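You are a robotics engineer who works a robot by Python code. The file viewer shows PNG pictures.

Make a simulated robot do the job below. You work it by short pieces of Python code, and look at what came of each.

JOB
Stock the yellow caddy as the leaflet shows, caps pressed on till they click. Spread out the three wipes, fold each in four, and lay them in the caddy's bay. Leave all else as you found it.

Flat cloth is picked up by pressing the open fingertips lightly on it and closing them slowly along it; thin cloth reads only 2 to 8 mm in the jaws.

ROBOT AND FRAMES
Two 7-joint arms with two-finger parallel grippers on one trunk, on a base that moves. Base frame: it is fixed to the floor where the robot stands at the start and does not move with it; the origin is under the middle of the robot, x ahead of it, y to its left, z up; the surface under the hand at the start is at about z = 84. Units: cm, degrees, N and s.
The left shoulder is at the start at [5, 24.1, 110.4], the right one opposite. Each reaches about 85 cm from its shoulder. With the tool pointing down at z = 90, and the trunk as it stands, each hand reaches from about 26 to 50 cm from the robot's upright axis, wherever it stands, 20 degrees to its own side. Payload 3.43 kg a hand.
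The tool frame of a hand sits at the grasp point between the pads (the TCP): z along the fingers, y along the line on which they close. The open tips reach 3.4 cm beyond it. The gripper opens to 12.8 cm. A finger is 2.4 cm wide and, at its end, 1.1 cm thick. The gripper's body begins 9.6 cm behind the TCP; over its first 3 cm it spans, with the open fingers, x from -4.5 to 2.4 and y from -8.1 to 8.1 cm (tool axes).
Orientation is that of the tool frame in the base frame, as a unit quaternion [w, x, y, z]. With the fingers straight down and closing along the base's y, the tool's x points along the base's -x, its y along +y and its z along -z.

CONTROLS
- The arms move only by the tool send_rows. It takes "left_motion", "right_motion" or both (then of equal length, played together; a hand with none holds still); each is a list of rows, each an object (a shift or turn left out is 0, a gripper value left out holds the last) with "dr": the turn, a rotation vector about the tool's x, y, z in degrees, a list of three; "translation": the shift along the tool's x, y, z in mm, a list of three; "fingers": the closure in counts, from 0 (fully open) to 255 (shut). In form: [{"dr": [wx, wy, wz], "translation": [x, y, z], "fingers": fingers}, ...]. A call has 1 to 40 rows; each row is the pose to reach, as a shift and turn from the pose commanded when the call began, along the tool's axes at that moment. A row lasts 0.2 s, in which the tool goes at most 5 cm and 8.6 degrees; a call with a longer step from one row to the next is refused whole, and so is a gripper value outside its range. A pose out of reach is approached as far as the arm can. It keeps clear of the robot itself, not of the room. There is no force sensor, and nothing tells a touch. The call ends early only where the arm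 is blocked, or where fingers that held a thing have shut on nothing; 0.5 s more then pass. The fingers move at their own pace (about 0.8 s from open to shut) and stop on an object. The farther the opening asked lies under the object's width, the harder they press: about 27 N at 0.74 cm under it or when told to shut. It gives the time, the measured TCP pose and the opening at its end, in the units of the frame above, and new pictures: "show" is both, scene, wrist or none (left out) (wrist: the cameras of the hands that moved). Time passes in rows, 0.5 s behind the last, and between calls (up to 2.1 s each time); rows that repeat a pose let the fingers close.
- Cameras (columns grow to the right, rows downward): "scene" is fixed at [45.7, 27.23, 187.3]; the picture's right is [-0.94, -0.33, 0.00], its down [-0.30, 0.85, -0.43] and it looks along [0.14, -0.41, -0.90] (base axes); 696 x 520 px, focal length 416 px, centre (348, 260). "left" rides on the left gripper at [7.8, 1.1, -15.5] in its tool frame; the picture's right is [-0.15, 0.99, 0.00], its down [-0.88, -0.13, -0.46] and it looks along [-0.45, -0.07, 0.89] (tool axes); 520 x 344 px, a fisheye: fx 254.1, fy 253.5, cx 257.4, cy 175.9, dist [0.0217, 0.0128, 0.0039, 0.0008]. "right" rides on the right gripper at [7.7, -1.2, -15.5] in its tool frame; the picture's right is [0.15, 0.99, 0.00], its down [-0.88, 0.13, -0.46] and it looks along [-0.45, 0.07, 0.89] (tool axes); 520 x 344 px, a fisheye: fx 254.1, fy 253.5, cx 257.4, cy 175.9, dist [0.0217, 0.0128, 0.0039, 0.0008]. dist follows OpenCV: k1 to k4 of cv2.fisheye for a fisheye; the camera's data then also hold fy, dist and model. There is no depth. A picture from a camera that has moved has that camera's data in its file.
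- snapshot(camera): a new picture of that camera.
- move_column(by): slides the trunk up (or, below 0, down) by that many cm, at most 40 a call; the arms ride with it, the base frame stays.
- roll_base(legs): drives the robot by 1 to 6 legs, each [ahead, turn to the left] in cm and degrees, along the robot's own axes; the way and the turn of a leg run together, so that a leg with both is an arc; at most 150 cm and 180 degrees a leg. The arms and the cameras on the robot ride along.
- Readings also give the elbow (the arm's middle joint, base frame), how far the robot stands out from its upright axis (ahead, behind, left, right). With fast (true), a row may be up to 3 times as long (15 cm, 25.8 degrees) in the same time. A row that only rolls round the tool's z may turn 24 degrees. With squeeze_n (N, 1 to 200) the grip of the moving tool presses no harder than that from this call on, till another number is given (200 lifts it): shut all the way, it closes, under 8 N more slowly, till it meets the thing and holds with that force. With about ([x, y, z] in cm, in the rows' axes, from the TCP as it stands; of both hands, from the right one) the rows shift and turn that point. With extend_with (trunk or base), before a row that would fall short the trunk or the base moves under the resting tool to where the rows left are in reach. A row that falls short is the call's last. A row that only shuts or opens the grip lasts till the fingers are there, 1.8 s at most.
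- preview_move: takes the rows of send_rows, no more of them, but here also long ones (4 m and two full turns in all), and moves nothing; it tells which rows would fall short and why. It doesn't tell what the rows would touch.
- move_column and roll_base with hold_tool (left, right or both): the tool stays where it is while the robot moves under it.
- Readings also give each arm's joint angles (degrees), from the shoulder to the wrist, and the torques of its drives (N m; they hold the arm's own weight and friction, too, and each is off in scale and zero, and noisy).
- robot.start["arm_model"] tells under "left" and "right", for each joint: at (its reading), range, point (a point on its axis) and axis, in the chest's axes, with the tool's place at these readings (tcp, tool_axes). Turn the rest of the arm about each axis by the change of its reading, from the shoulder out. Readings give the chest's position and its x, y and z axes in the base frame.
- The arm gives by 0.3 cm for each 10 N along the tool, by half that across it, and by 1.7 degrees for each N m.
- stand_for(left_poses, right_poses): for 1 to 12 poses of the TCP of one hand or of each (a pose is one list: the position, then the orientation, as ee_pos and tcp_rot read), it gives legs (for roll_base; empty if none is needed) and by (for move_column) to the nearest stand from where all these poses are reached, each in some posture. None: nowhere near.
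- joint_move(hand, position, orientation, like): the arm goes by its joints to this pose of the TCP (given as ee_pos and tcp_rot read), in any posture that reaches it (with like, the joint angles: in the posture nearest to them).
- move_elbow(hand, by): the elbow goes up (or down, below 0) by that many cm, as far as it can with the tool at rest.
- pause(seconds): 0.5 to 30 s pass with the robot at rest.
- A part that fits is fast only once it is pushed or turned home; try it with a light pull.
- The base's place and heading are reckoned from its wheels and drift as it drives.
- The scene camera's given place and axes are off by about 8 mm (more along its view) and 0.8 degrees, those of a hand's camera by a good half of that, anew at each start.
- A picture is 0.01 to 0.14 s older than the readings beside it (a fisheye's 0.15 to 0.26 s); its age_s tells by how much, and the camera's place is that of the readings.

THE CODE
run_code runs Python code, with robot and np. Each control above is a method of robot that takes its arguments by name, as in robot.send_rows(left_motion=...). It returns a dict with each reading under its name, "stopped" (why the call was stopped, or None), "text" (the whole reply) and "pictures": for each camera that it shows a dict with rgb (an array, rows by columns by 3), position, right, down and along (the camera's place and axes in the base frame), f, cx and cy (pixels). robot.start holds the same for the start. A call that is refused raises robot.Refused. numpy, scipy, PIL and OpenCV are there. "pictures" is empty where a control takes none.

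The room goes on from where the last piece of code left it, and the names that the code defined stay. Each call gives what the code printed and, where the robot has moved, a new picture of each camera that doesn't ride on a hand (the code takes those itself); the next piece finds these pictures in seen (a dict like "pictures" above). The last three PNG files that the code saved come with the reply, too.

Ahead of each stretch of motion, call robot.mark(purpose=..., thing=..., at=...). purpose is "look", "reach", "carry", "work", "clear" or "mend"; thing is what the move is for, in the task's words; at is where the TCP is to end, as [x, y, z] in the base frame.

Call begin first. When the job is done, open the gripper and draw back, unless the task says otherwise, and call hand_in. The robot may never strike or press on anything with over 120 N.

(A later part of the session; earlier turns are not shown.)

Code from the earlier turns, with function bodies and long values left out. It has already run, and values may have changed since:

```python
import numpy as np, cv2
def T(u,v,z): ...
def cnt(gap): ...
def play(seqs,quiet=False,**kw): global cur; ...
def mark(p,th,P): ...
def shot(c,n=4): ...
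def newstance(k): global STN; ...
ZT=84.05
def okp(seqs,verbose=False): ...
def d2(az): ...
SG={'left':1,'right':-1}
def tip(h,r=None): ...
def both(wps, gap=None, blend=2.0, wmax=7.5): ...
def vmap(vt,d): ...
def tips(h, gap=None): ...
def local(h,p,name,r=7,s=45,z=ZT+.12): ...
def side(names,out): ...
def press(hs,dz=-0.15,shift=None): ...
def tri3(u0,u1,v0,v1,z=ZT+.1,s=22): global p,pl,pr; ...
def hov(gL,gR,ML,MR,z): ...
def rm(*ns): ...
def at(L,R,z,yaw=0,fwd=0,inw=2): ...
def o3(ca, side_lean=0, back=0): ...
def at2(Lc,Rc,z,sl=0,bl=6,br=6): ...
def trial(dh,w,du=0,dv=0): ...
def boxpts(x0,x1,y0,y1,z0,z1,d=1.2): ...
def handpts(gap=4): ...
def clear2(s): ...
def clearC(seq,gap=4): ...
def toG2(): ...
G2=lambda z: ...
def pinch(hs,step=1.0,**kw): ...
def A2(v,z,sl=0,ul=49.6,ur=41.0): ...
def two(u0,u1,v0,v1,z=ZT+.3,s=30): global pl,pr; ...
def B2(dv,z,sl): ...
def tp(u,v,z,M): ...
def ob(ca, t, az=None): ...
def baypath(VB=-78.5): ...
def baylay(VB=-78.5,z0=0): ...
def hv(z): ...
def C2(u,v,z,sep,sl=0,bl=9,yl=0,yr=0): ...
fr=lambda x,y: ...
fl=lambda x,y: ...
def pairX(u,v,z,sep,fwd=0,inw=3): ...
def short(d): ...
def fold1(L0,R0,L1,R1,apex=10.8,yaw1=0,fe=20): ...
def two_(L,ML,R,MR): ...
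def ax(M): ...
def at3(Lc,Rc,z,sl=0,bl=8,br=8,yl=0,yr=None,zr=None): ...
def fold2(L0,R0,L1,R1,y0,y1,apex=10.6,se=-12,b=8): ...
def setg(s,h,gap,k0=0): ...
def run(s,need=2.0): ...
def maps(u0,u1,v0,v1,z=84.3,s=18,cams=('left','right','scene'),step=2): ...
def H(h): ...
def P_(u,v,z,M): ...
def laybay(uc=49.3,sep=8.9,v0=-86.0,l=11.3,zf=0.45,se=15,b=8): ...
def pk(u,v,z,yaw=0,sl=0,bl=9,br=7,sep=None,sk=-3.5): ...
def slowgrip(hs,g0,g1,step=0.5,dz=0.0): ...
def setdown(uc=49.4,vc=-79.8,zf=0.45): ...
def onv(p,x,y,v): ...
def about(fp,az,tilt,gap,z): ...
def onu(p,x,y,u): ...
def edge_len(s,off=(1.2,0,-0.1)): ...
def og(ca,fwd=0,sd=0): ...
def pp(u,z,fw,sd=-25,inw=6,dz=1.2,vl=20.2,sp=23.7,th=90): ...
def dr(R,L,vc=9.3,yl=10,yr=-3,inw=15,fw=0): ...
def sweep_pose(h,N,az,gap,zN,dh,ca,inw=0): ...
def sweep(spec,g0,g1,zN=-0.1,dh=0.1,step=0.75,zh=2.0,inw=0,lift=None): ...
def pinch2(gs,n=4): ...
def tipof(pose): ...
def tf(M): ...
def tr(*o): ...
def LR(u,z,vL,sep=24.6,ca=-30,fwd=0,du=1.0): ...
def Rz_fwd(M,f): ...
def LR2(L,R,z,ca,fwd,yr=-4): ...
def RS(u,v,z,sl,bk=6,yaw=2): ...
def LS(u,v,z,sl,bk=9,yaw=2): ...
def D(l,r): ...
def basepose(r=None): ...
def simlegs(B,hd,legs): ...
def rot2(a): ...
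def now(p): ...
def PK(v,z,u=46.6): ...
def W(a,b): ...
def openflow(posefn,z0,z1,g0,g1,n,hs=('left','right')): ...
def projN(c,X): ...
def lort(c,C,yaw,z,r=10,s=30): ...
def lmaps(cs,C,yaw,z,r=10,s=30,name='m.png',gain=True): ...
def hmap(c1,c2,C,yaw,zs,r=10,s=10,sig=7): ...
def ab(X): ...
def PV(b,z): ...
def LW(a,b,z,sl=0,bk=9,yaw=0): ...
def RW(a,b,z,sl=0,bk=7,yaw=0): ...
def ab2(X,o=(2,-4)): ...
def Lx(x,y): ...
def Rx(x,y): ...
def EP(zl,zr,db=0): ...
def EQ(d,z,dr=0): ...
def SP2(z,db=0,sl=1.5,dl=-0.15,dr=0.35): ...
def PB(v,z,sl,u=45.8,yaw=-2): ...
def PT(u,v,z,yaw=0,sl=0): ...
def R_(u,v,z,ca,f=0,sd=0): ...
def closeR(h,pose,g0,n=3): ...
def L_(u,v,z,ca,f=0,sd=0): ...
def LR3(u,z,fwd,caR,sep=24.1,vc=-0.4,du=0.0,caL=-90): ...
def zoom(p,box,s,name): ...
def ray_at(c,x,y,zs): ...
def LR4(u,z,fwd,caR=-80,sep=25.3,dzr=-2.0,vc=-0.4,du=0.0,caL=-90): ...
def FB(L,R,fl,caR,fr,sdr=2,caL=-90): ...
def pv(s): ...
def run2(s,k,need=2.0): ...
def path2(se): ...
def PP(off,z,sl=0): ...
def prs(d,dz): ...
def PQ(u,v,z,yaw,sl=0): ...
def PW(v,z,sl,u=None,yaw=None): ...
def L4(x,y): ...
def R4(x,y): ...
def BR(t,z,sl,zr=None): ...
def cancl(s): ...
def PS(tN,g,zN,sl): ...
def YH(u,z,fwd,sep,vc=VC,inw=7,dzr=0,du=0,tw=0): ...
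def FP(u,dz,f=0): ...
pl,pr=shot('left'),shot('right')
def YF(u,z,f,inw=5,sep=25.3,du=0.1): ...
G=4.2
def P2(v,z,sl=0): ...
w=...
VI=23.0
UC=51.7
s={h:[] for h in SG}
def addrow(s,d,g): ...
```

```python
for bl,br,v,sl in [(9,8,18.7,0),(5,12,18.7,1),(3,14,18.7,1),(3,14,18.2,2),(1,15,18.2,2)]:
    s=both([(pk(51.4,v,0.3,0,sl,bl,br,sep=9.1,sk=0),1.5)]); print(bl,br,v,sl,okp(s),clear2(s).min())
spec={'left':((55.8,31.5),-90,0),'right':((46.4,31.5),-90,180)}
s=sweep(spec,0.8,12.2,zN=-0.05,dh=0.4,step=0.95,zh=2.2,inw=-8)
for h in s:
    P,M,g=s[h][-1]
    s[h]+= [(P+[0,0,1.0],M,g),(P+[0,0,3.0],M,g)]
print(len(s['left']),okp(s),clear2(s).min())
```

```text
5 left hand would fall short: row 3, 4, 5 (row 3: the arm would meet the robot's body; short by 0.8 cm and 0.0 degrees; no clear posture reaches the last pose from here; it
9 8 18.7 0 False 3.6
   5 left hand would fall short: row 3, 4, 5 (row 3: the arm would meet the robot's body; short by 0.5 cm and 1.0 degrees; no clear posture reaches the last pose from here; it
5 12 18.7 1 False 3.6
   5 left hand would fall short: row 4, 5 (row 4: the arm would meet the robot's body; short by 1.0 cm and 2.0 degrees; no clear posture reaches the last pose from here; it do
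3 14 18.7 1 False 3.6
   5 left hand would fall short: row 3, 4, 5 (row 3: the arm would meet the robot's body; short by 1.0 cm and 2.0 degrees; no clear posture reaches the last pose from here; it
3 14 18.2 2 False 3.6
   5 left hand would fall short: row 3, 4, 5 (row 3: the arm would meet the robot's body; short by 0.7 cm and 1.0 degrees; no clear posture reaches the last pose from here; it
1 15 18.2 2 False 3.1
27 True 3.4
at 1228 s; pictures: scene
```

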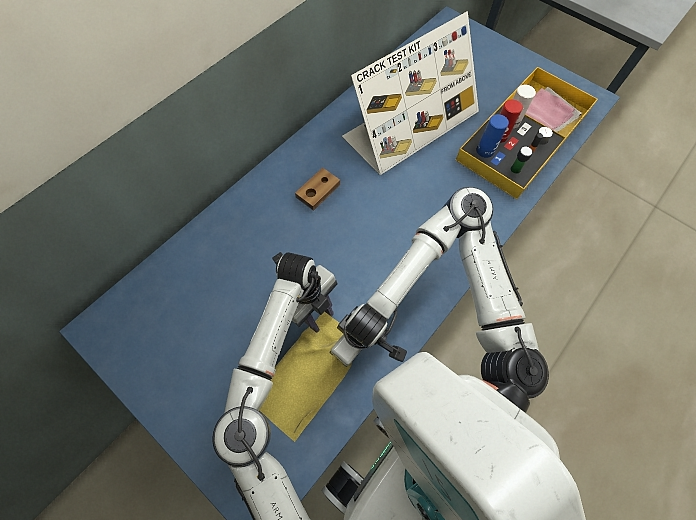

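```python
s=sweep(spec,0.8,12.2,zN=-0.05,dh=0.4,step=0.95,zh=2.8,inw=-8)
for h in s:
    P,M,g=s[h][-1]
    s[h]+= [(P+[0,0,1.0],M,g),(P+[0,0,3.2],M,g)]
mark('mend','yellow wipe',s['left'][-1][0])
if run(s):
    maps(40,64,12,52,z=84.3,s=15)
    zoom(pl,(100,40,400,200),4,'a.png'); zoom(pr,(120,40,420,200),4,'b.png')
```

```text
t 1233.9 stopped None
  left [56.22 24.35 90.92] err [-0.06  0.01 -0.03] 0.3deg gap 12.21 [ 97.  -7. -92.  65. -74.  91.  72.]
  right [45.92 24.38 90.99] err [-0.01  0.04  0.04] 0.1deg gap 12.21 [106.  33. -96. 130. -86.  86. -83.]
at 1234 s; pictures: scene, abc.png, a.png, b.png
```

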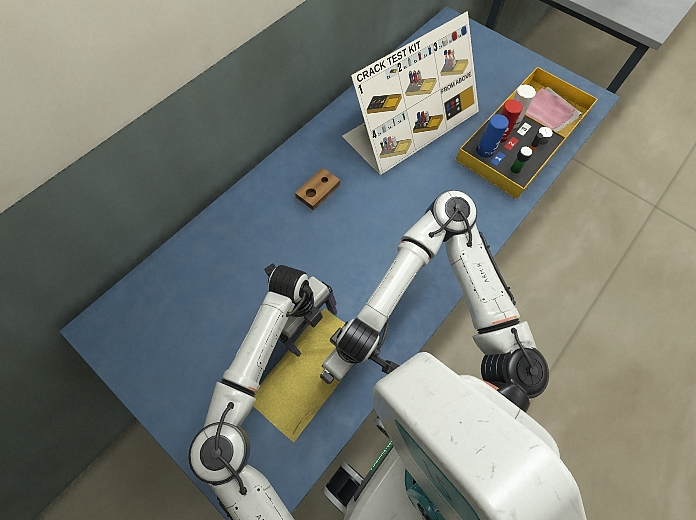

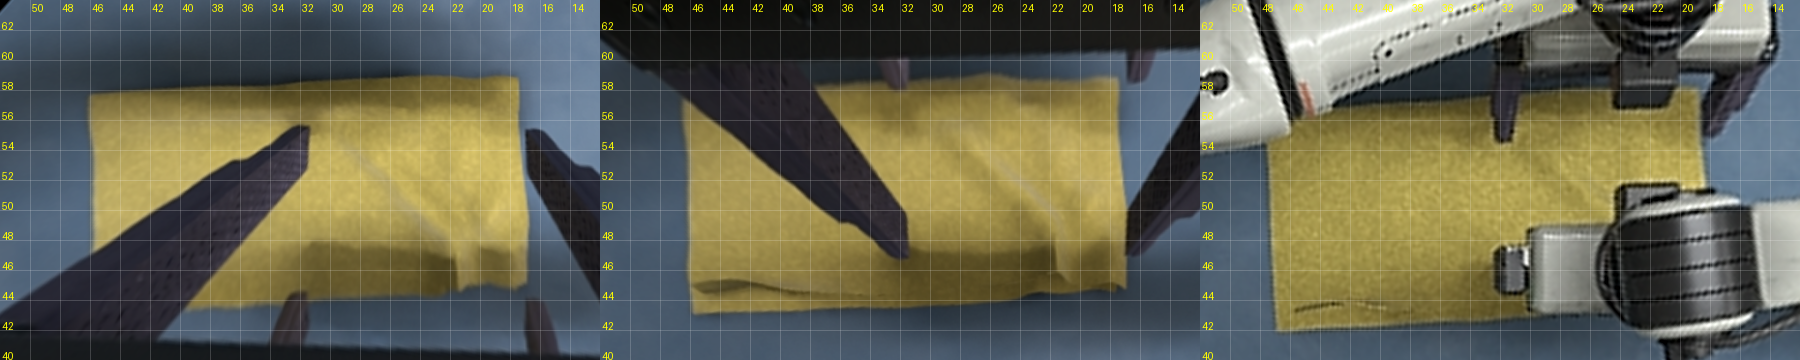

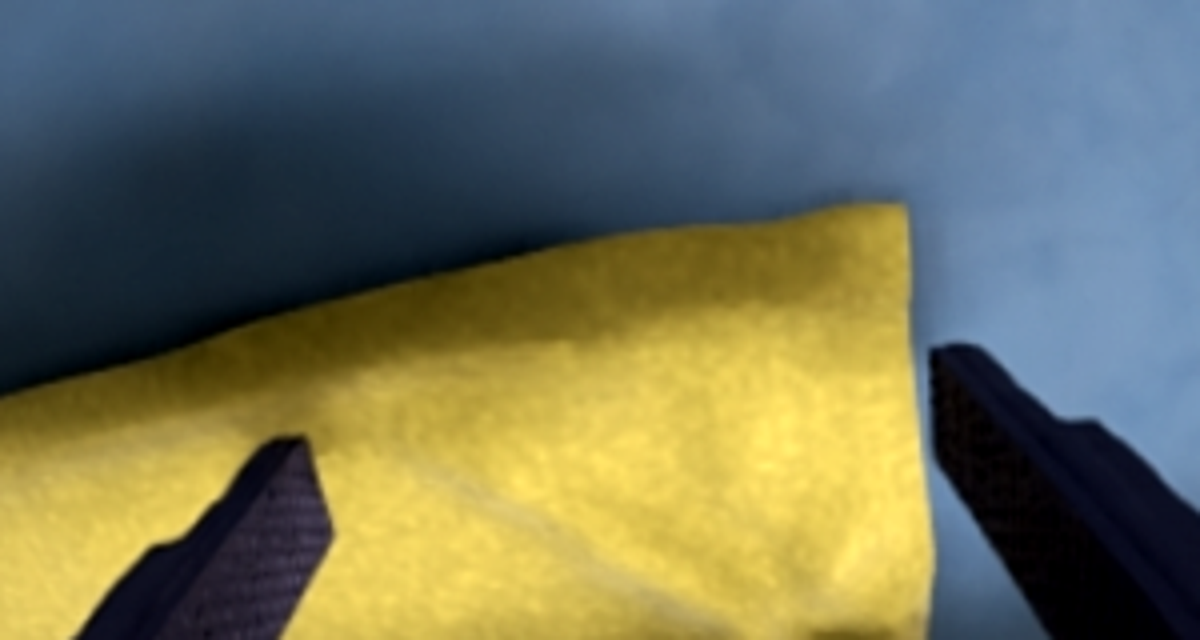

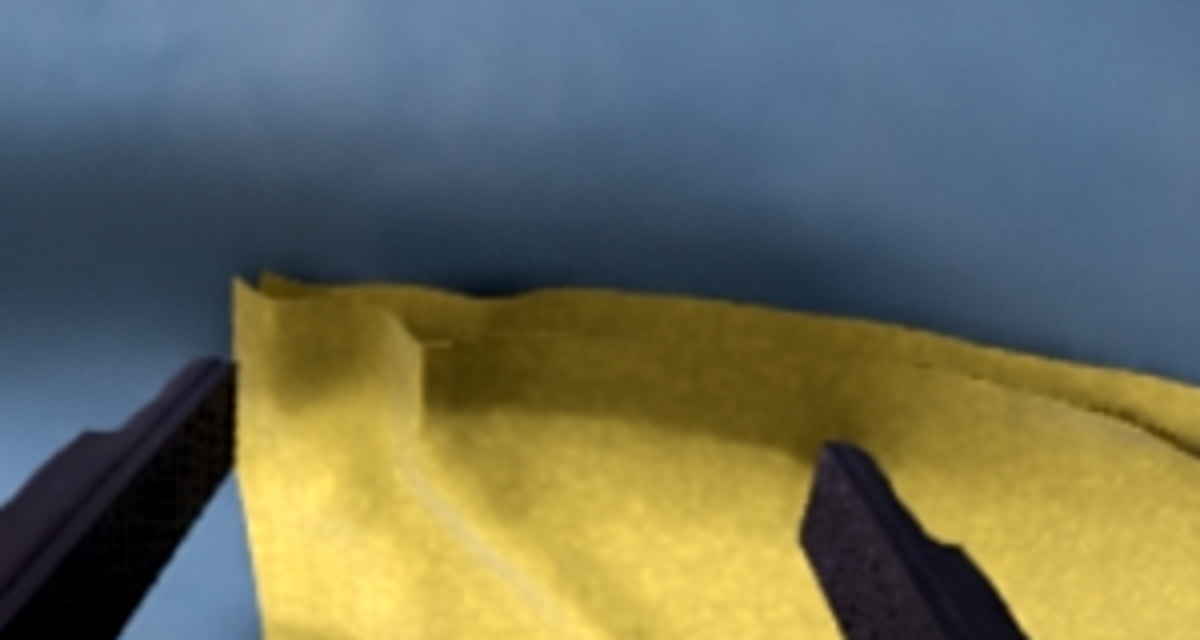

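```python
mark('reach','yellow wipe',T(56.3,19.2,ZT+3.4))
cur=robot.roll_base(legs=[[0,-7]]); newstance(17)
print(cur['stopped'],basepose(),tip('left'),tip('right'))
maps(40,64,10,50,z=84.3,s=15)
```

```text
None (array([12.46, 34.59]), np.float64(-7.16705966561759)) [54.15 19.06 87.62] [44.85 20.15 87.6 ]
at 1235 s; pictures: scene, abc.png
```

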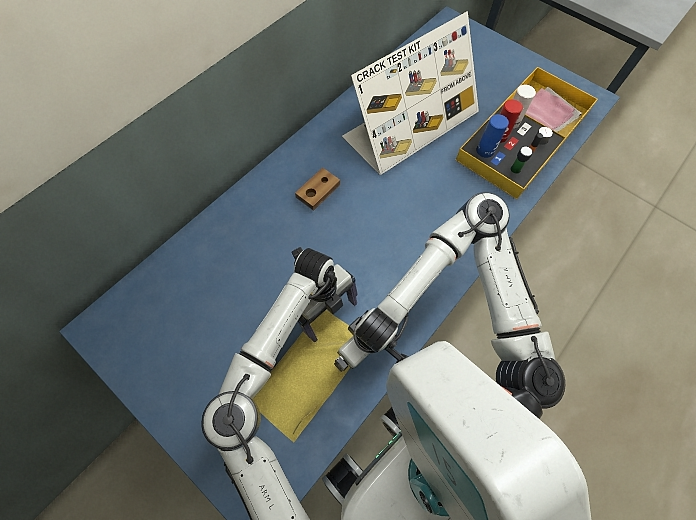

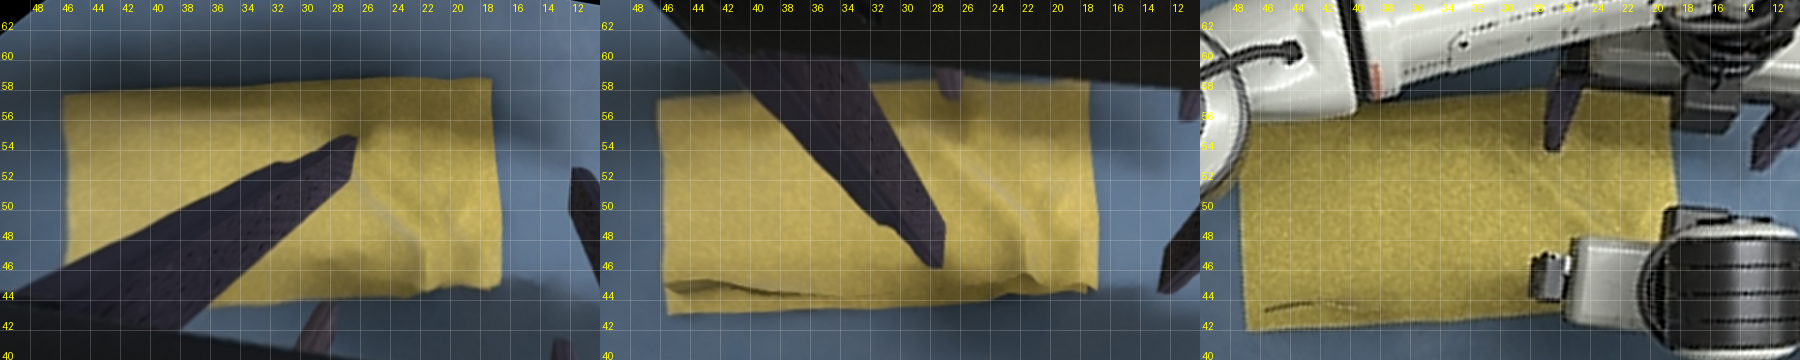

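```python
UC=51.7; G=4.3; VI=20.95; YW=3.5
def P2(v,z,sl=0,yaw=None,u=None): return pk(UC if u is None else u,v,z,YW if yaw is None else yaw,sl,9,8,sep=9.1,sk=0)
s=both([(P2(VI-G/2,2.9,1),1.0),(P2(VI-G/2,1.1,2),0.9)],blend=0.8); setg(s,'left',G); setg(s,'right',G)
for dz in (0.3,-0.12):
    d=prs(P2(VI-G/2,0,2),dz)
    for h in s: s[h].append((*d[h],cnt(G)))
mark('reach','yellow wipe',s['left'][-1][0])
if run(s):
    pl,pr=shot('left'),shot('right'); zoom(pl,(170,60,350,200),4,'a.png'); zoom(pr,(170,60,350,200),4,'b.png')
```

```text
t 1237.0 stopped None
  left [56.76 19.02 87.62] err [-0.01  0.03  0.15] 0.4deg gap 4.28 [ 94. -10. -95.  56. -75.  91.  77.]
  right [46.72 18.38 87.65] err [0.03 0.   0.19] 0.0deg gap 4.31 [  99.   41.  -98.  130.  -94.   80. -102.]
at 1237 s; pictures: scene, a.png, b.png
```

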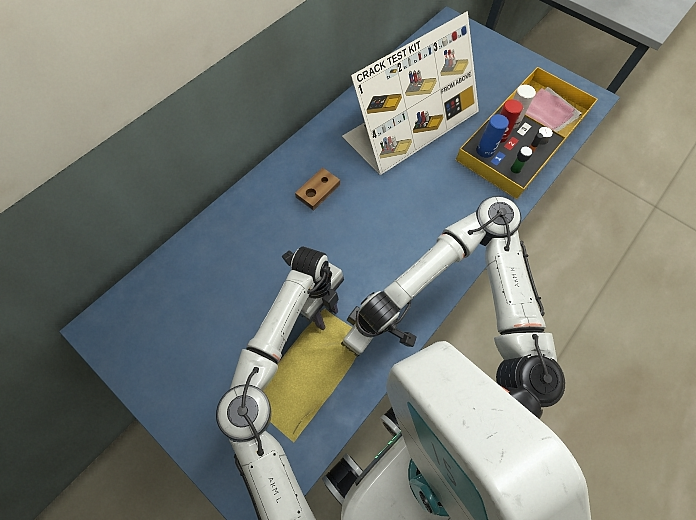

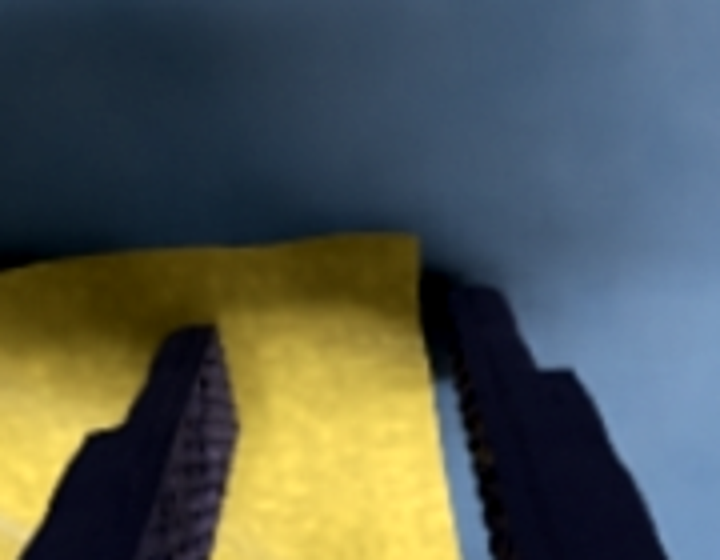

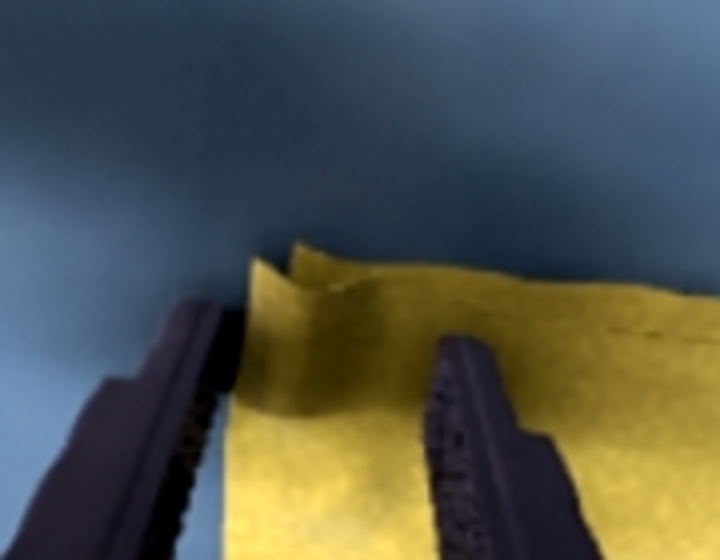

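```python
s={h:[] for h in SG}
for i,g in enumerate([3.5,2.7,1.9,1.1,0,0]):
    addrow(s,prs(P2(VI-max(g,0.6)/2+0.01*i,0,2),-0.2),g)
if okp(s):
    try: play(s)
    except RuntimeError as e: print(e)
    if min(cur['left_finger_gap'],cur['right_finger_gap'])>0.2:
        w=[(P2(21.3,2.3,1),1.5),(P2(23.8,5.8,0,yaw=3,u=51.55),2.2)]
        mark('work','yellow wipe',P2(42.5,2.2)['left'][0])
        run(both(w))
    maps(40,64,12,52,z=84.3,s=15)
    zoom(pl,(130,40,350,200),4,'a.png'); zoom(pr,(170,40,390,200),4,'b.png')
```

```text
t 1238.3 stopped None
  left [56.73 20.83 87.64] err [-0.04 -0.06  0.25] 0.3deg gap 0.39 [ 94.  -6. -96.  61. -76.  90.  78.]
  right [46.72 20.25 87.69] err [ 0.03 -0.02  0.31] 0.2deg gap 1.12 [ 99.  37. -98. 128. -94.  80. -99.]
t 1239.8 stopped None
  left [56.67 24.05 93.22] err [ 0.05 -0.02  0.01] 0.2deg gap 0.36 [ 99.   2. -91.  70. -72.  94.  79.]
  right [46.56 23.5  93.25] err [ 0.03 -0.04  0.03] 0.4deg gap 1.12 [106.  29. -92. 124. -83.  86. -96.]
at 1240 s; pictures: scene, abc.png, a.png, b.png
```

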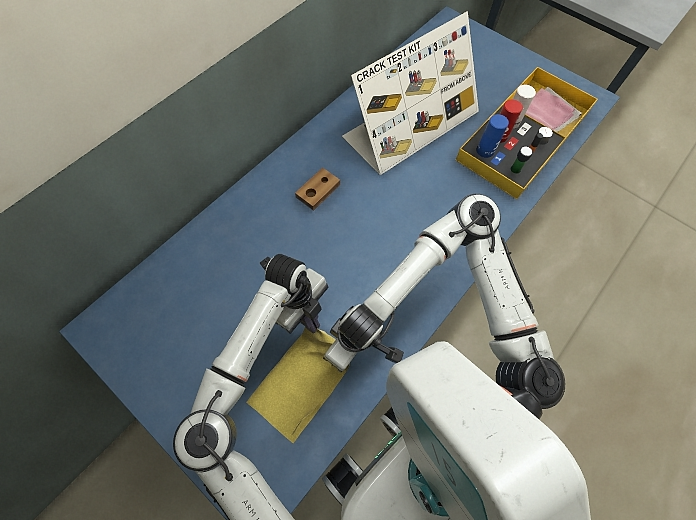

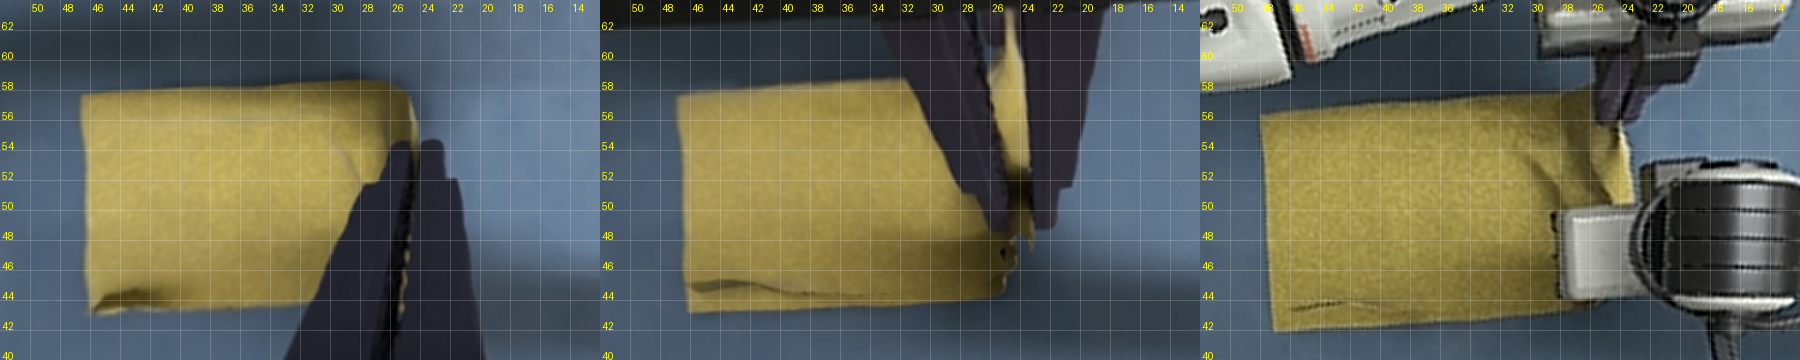

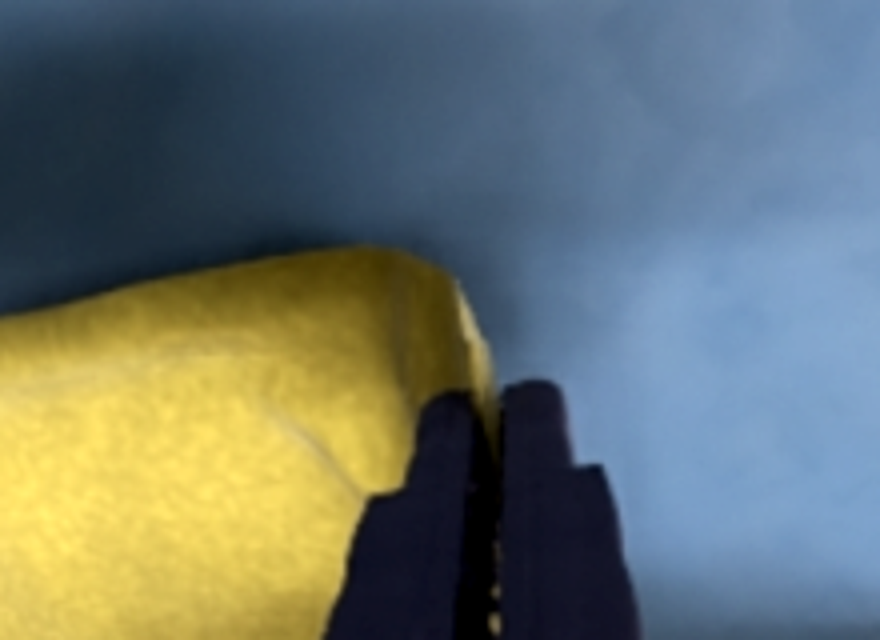

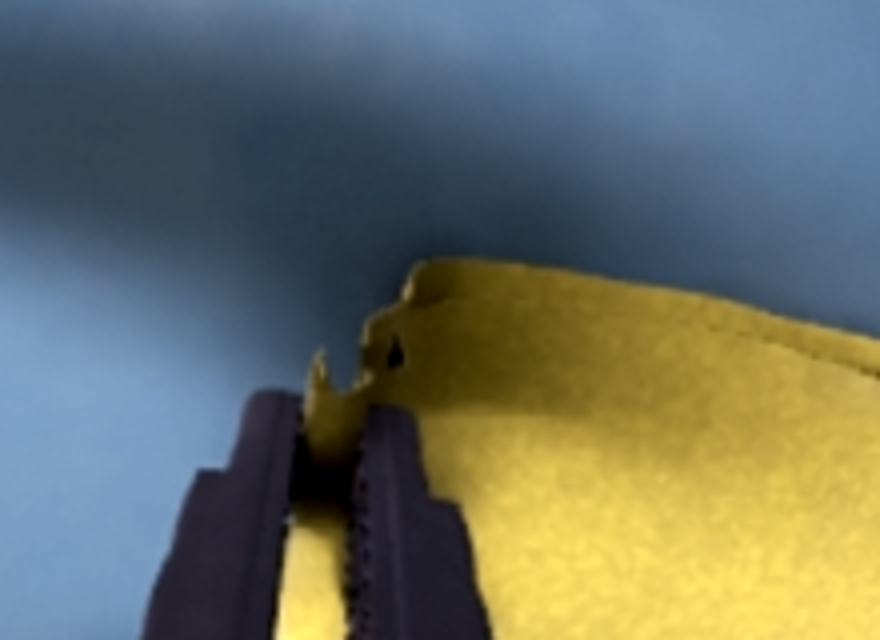

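```python
def path2(se):
    return [(P2(32.0,10.7,.3*se,2.5,51.1),2.5),(P2(39.4,6.6,.7*se,2,50.7),2.2),(P2(43.2,2.2,se,1.5,50.5),1.5)]
for se in (-14,-10,-6,-2,2):
    s=both(path2(se)); ok=okp(s); print(se,ok,clear2(s).min())
    if ok: break
if run(s):
    maps(38,62,26,54,z=84.5,s=20)
    zoom(pl,(150,60,400,220),4,'a.png'); zoom(pr,(130,60,380,220),4,'b.png')
```

```text
14 right hand would fall short: row 12, 13, 14 (row 12: the arm would meet the robot's body; short by 1.2 cm and 1.0 degrees; no clear posture reaches the last pose from her
-14 False 3.6
-10 True 3.6
t 1243.6 stopped None
  left [55.6  43.88 89.58] err [ 0.02 -0.03  0.03] 0.2deg gap 0.36 [ 92.  45. -89. 106. -76.  86.  69.]
  right [45.45 43.68 89.52] err [-0.03  0.03 -0.05] 0.2deg gap 1.12 [ 94. -18. -89.  88. -92. 100. -84.]
at 1244 s; pictures: scene, abc.png, a.png, b.png
```

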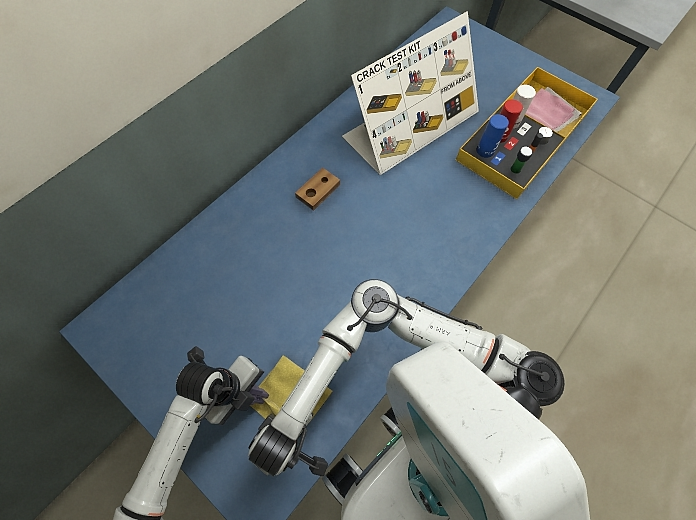

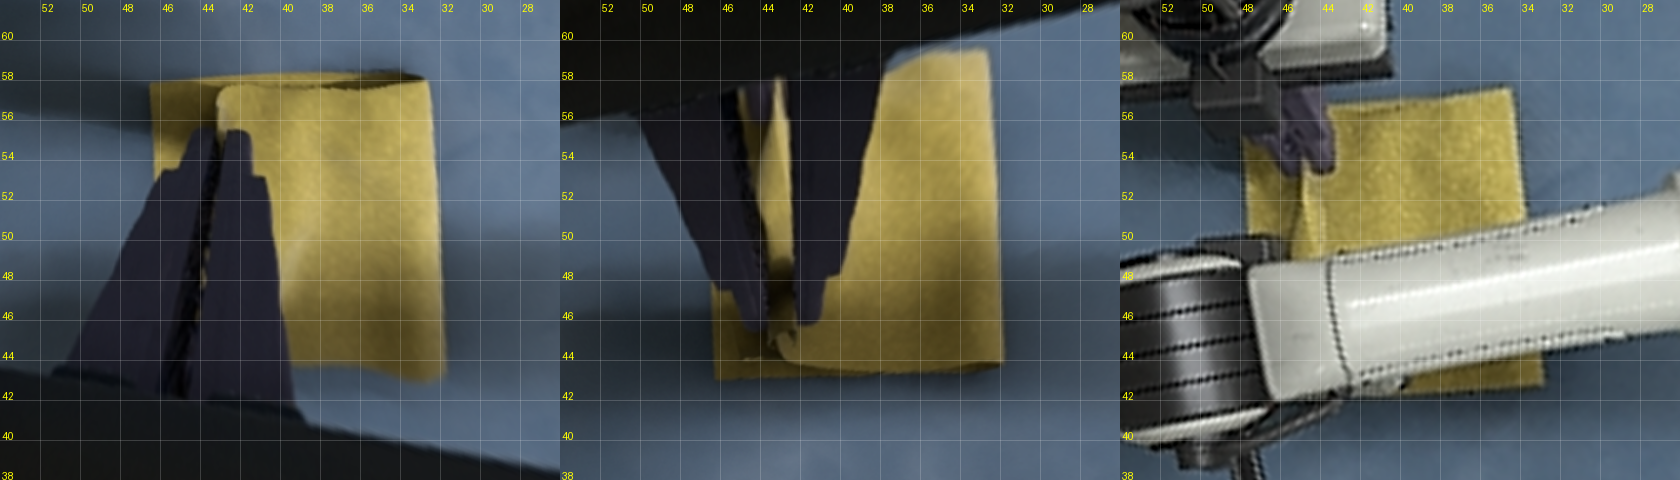

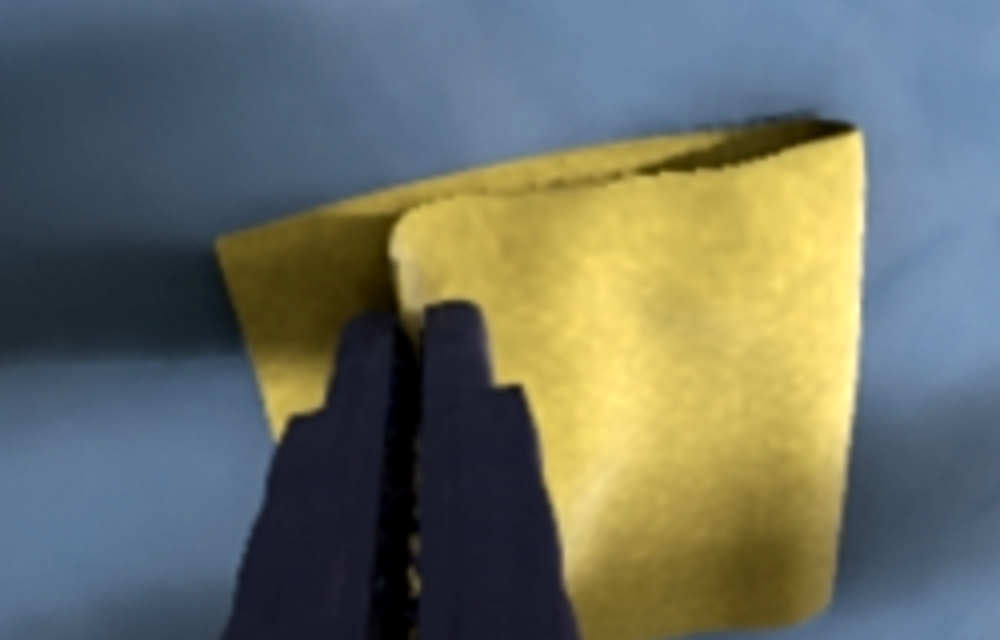

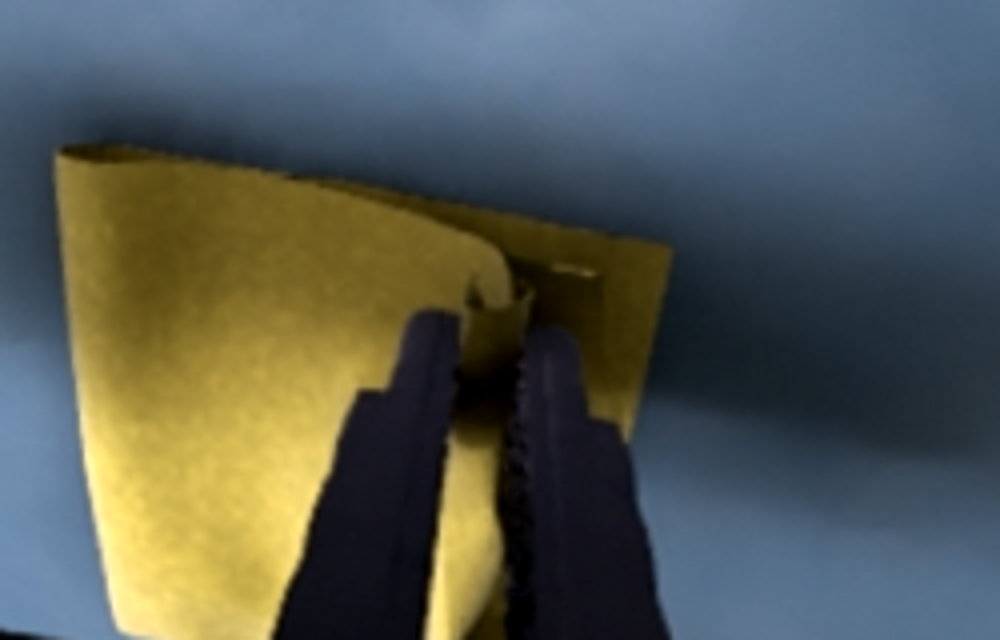

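```python
s={h:[] for h in SG}
for (g,v,z,sl) in [(1.6,43.2,2.0,-9),(2.8,43.4,2.0,-8),(3.6,43.9,2.1,-6),(3.6,44.6,2.4,-3),(3.6,44.6,3.5,-1),(3.2,43,5.2,1),(2.6,41,6.0,3)]:
    addrow(s,P2(v,z,sl,1.5,50.5),g)
mark('clear','yellow wipe',s['left'][-1][0])
if run(s):
    maps(38,62,26,54,z=84.5,s=20)
    zoom(pl,(130,40,380,220),4,'a.png'); zoom(pr,(150,40,400,220),4,'b.png')
```

```text
t 1245.7 stopped None
  left [55.57 40.91 93.4 ] err [-0.01 -0.05 -0.  ] 0.2deg gap 2.66 [100.  30. -91.  98. -73.  98.  78.]
  right [45.43 40.66 93.41] err [-0.05 -0.04 -0.  ] 0.2deg gap 2.63 [ 96.  -3. -83. 104. -91.  94. -82.]
at 1246 s; pictures: scene, abc.png, a.png, b.png
```

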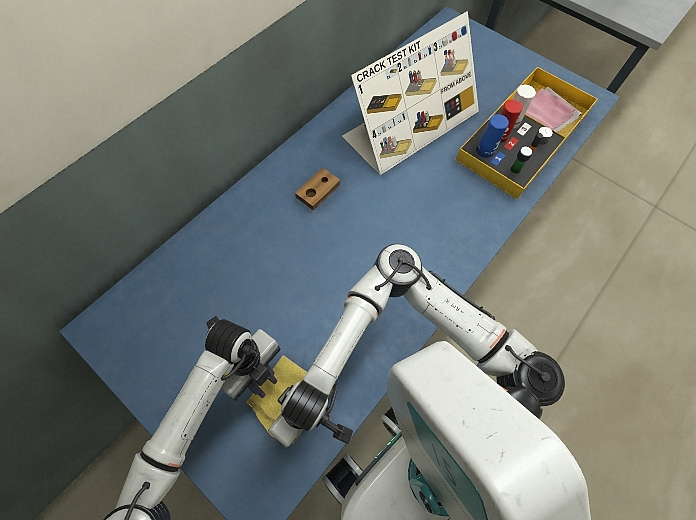

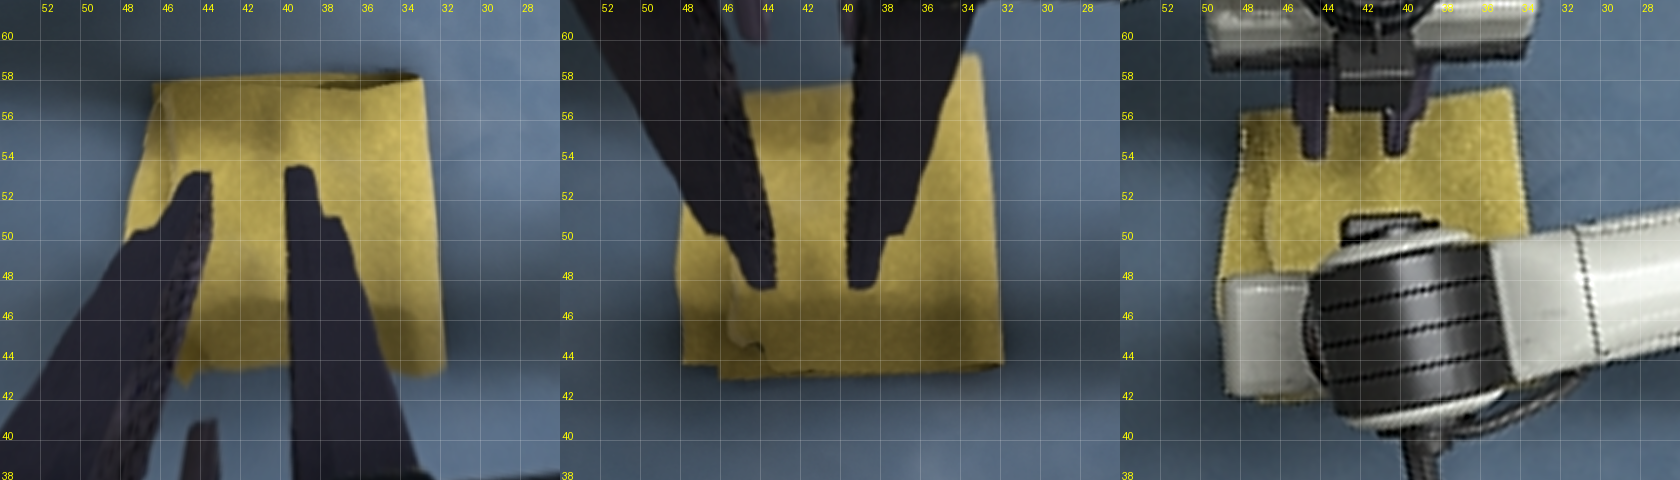

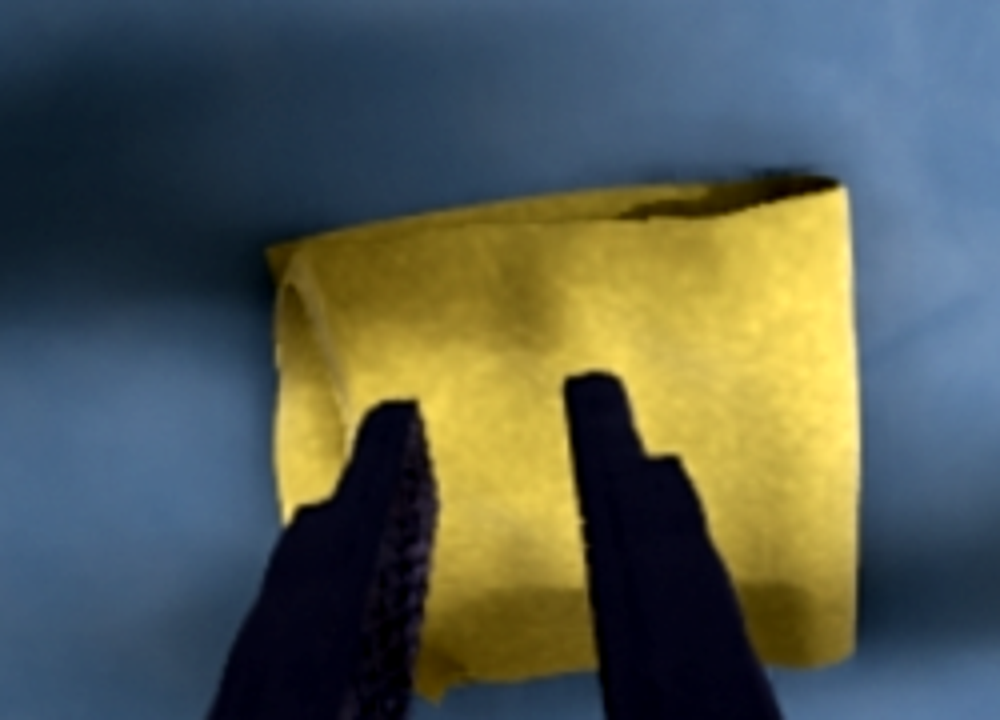

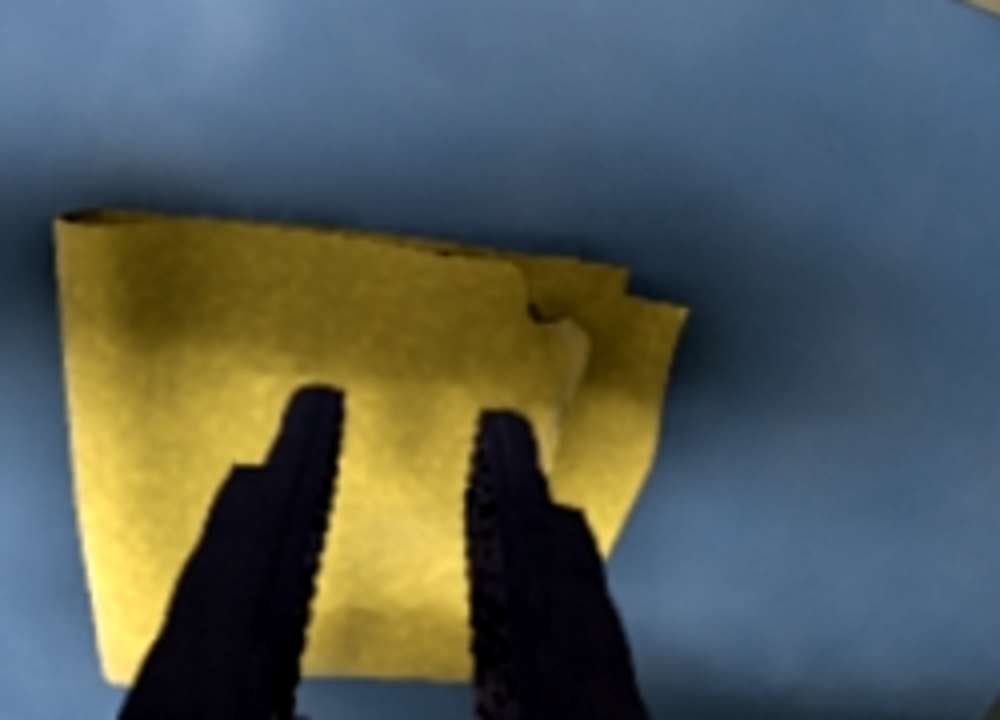

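```python
spec={'left':((55.2,38.6),91.5,1.5),'right':((45.7,38.3),91.5,181.5)}
s=sweep(spec,0.8,8.4,zN=0.12,dh=0.55,step=0.8,zh=2.6,inw=-8)
for h in s:
    P,M,g=s[h][-1]
    s[h]+= [(P+[0,0,1.0],M,g),(P+[0,0,3.0],M,g),(P+[0,0,5.0],M,g)]
mark('work','yellow wipe',s['left'][-1][0])
if run(s):
    maps(38,62,26,54,z=84.5,s=20)
    zoom(pl,(130,40,400,220),4,'a.png'); zoom(pr,(130,40,400,220),4,'b.png')
```

```text
t 1250.7 stopped None
  left [55.58 43.77 93.04] err [ 0.04 -0.01  0.04] 0.1deg gap 8.4 [103.  35. -96. 102. -72.  95.  75.]
  right [45.08 43.44 93.01] err [-0.02 -0.01  0.01] 0.4deg gap 8.43 [ 95.  -8. -83. 100. -92.  94. -81.]
at 1251 s; pictures: scene, abc.png, a.png, b.png
```

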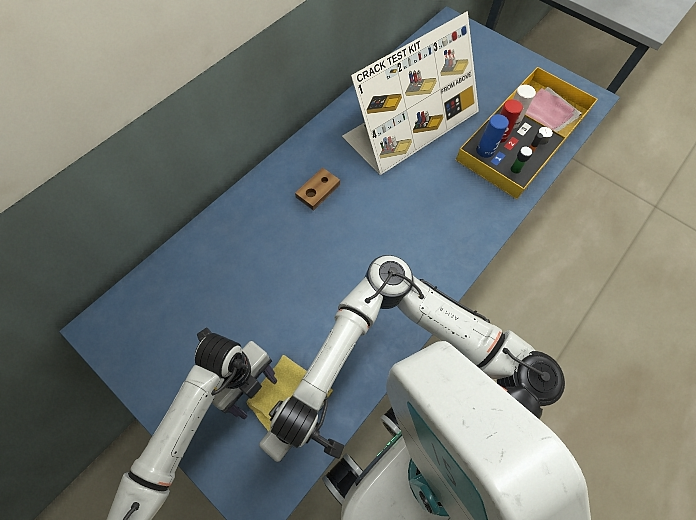

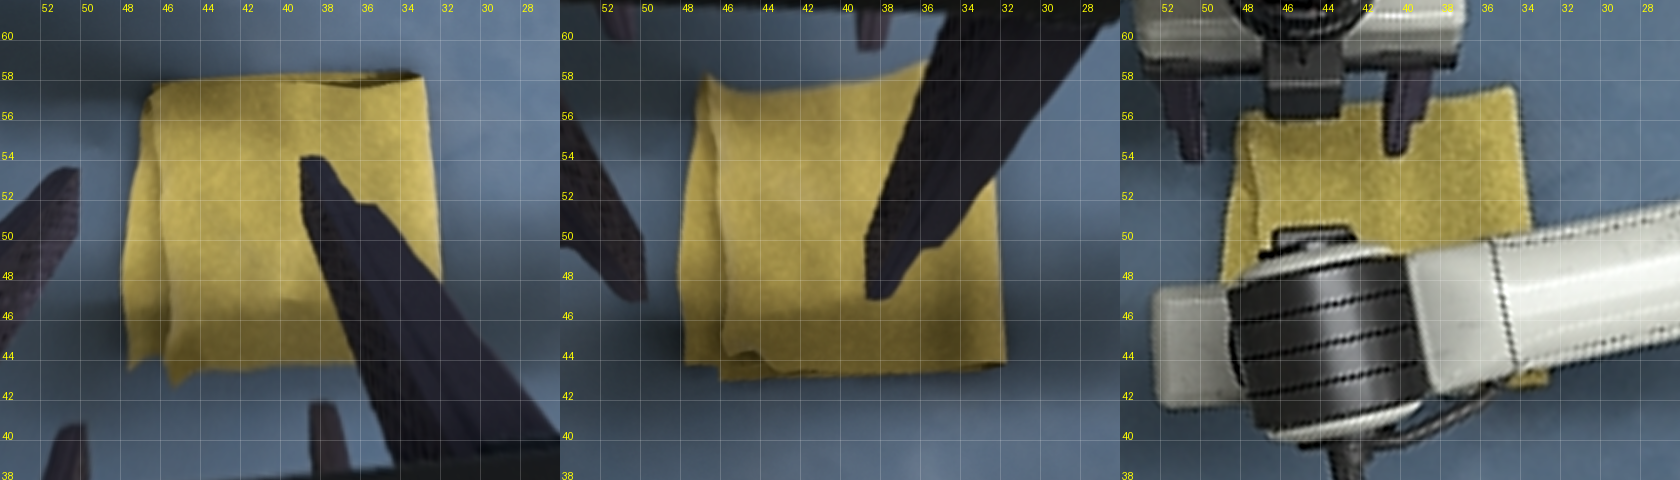

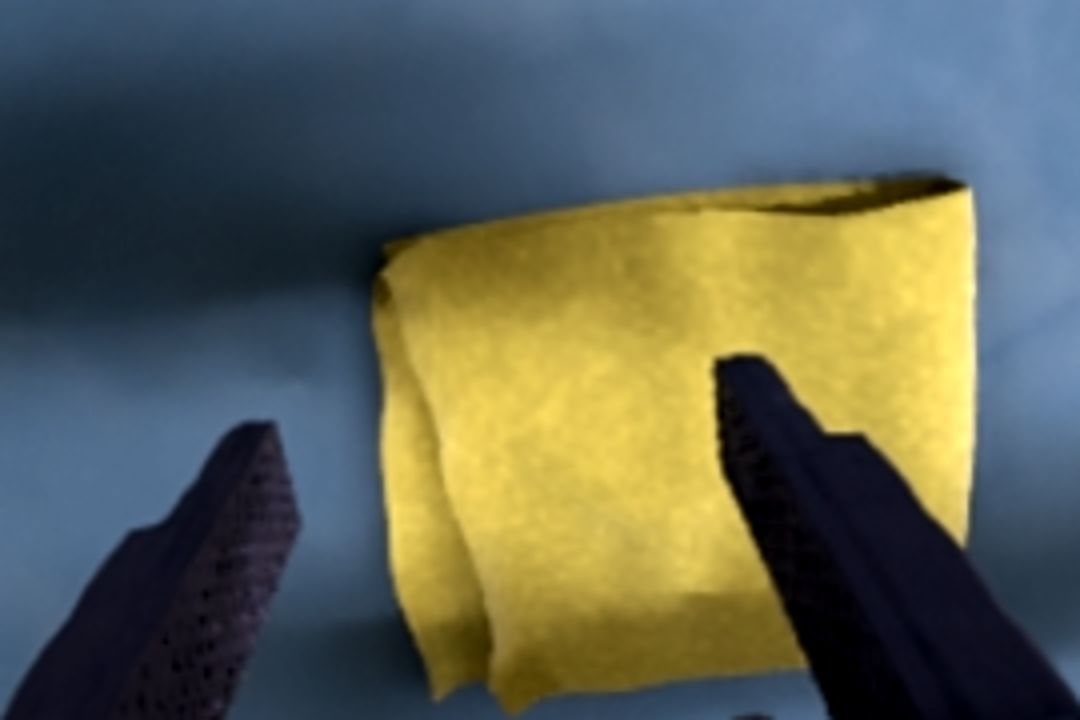

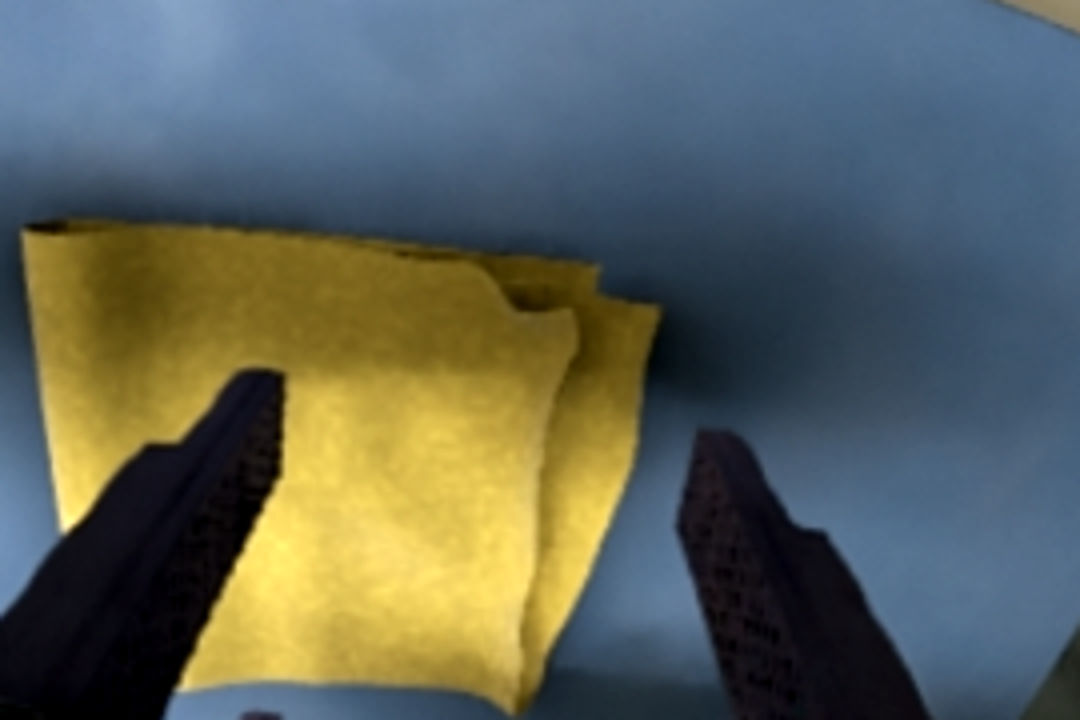

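```python
YW=3.3; G=5.0; S0=np.array([50.95,32.25]); n_=d2(90+YW)
def PP(off,z,sl=0): 
    c=S0+n_*off; return pk(c[0],c[1],z,YW,sl,9,8,sep=9.2,sk=0)
off0=1.8+G/2
w=[(PP(off0+0.8,4.2),2.4),(PP(off0,2.6),1.2),(PP(off0,1.1),0.9)]
s=both(w,blend=1.0); setg(s,'left',G); setg(s,'right',G)
DZ={'left':0.05,'right':-0.05}
for dz in (0.45,DZ): addrow(s,prs(PP(off0,0),dz),G)
mark('reach','yellow wipe',s['left'][-1][0])
if run(s): maps(38,62,26,54,z=84.5,s=20)
```

```text
t 1253.0 stopped None
  left [55.87 36.82 87.78] err [ 0.05 -0.02  0.13] 0.3deg gap 5.01 [ 97.  26. -98.  96. -75.  86.  79.]
  right [45.66 36.29 87.92] err [0.02 0.04 0.39] 0.3deg gap 5.04 [ 90.   3. -88. 110. -98.  93. -83.]
at 1253 s; pictures: scene, abc.png
```

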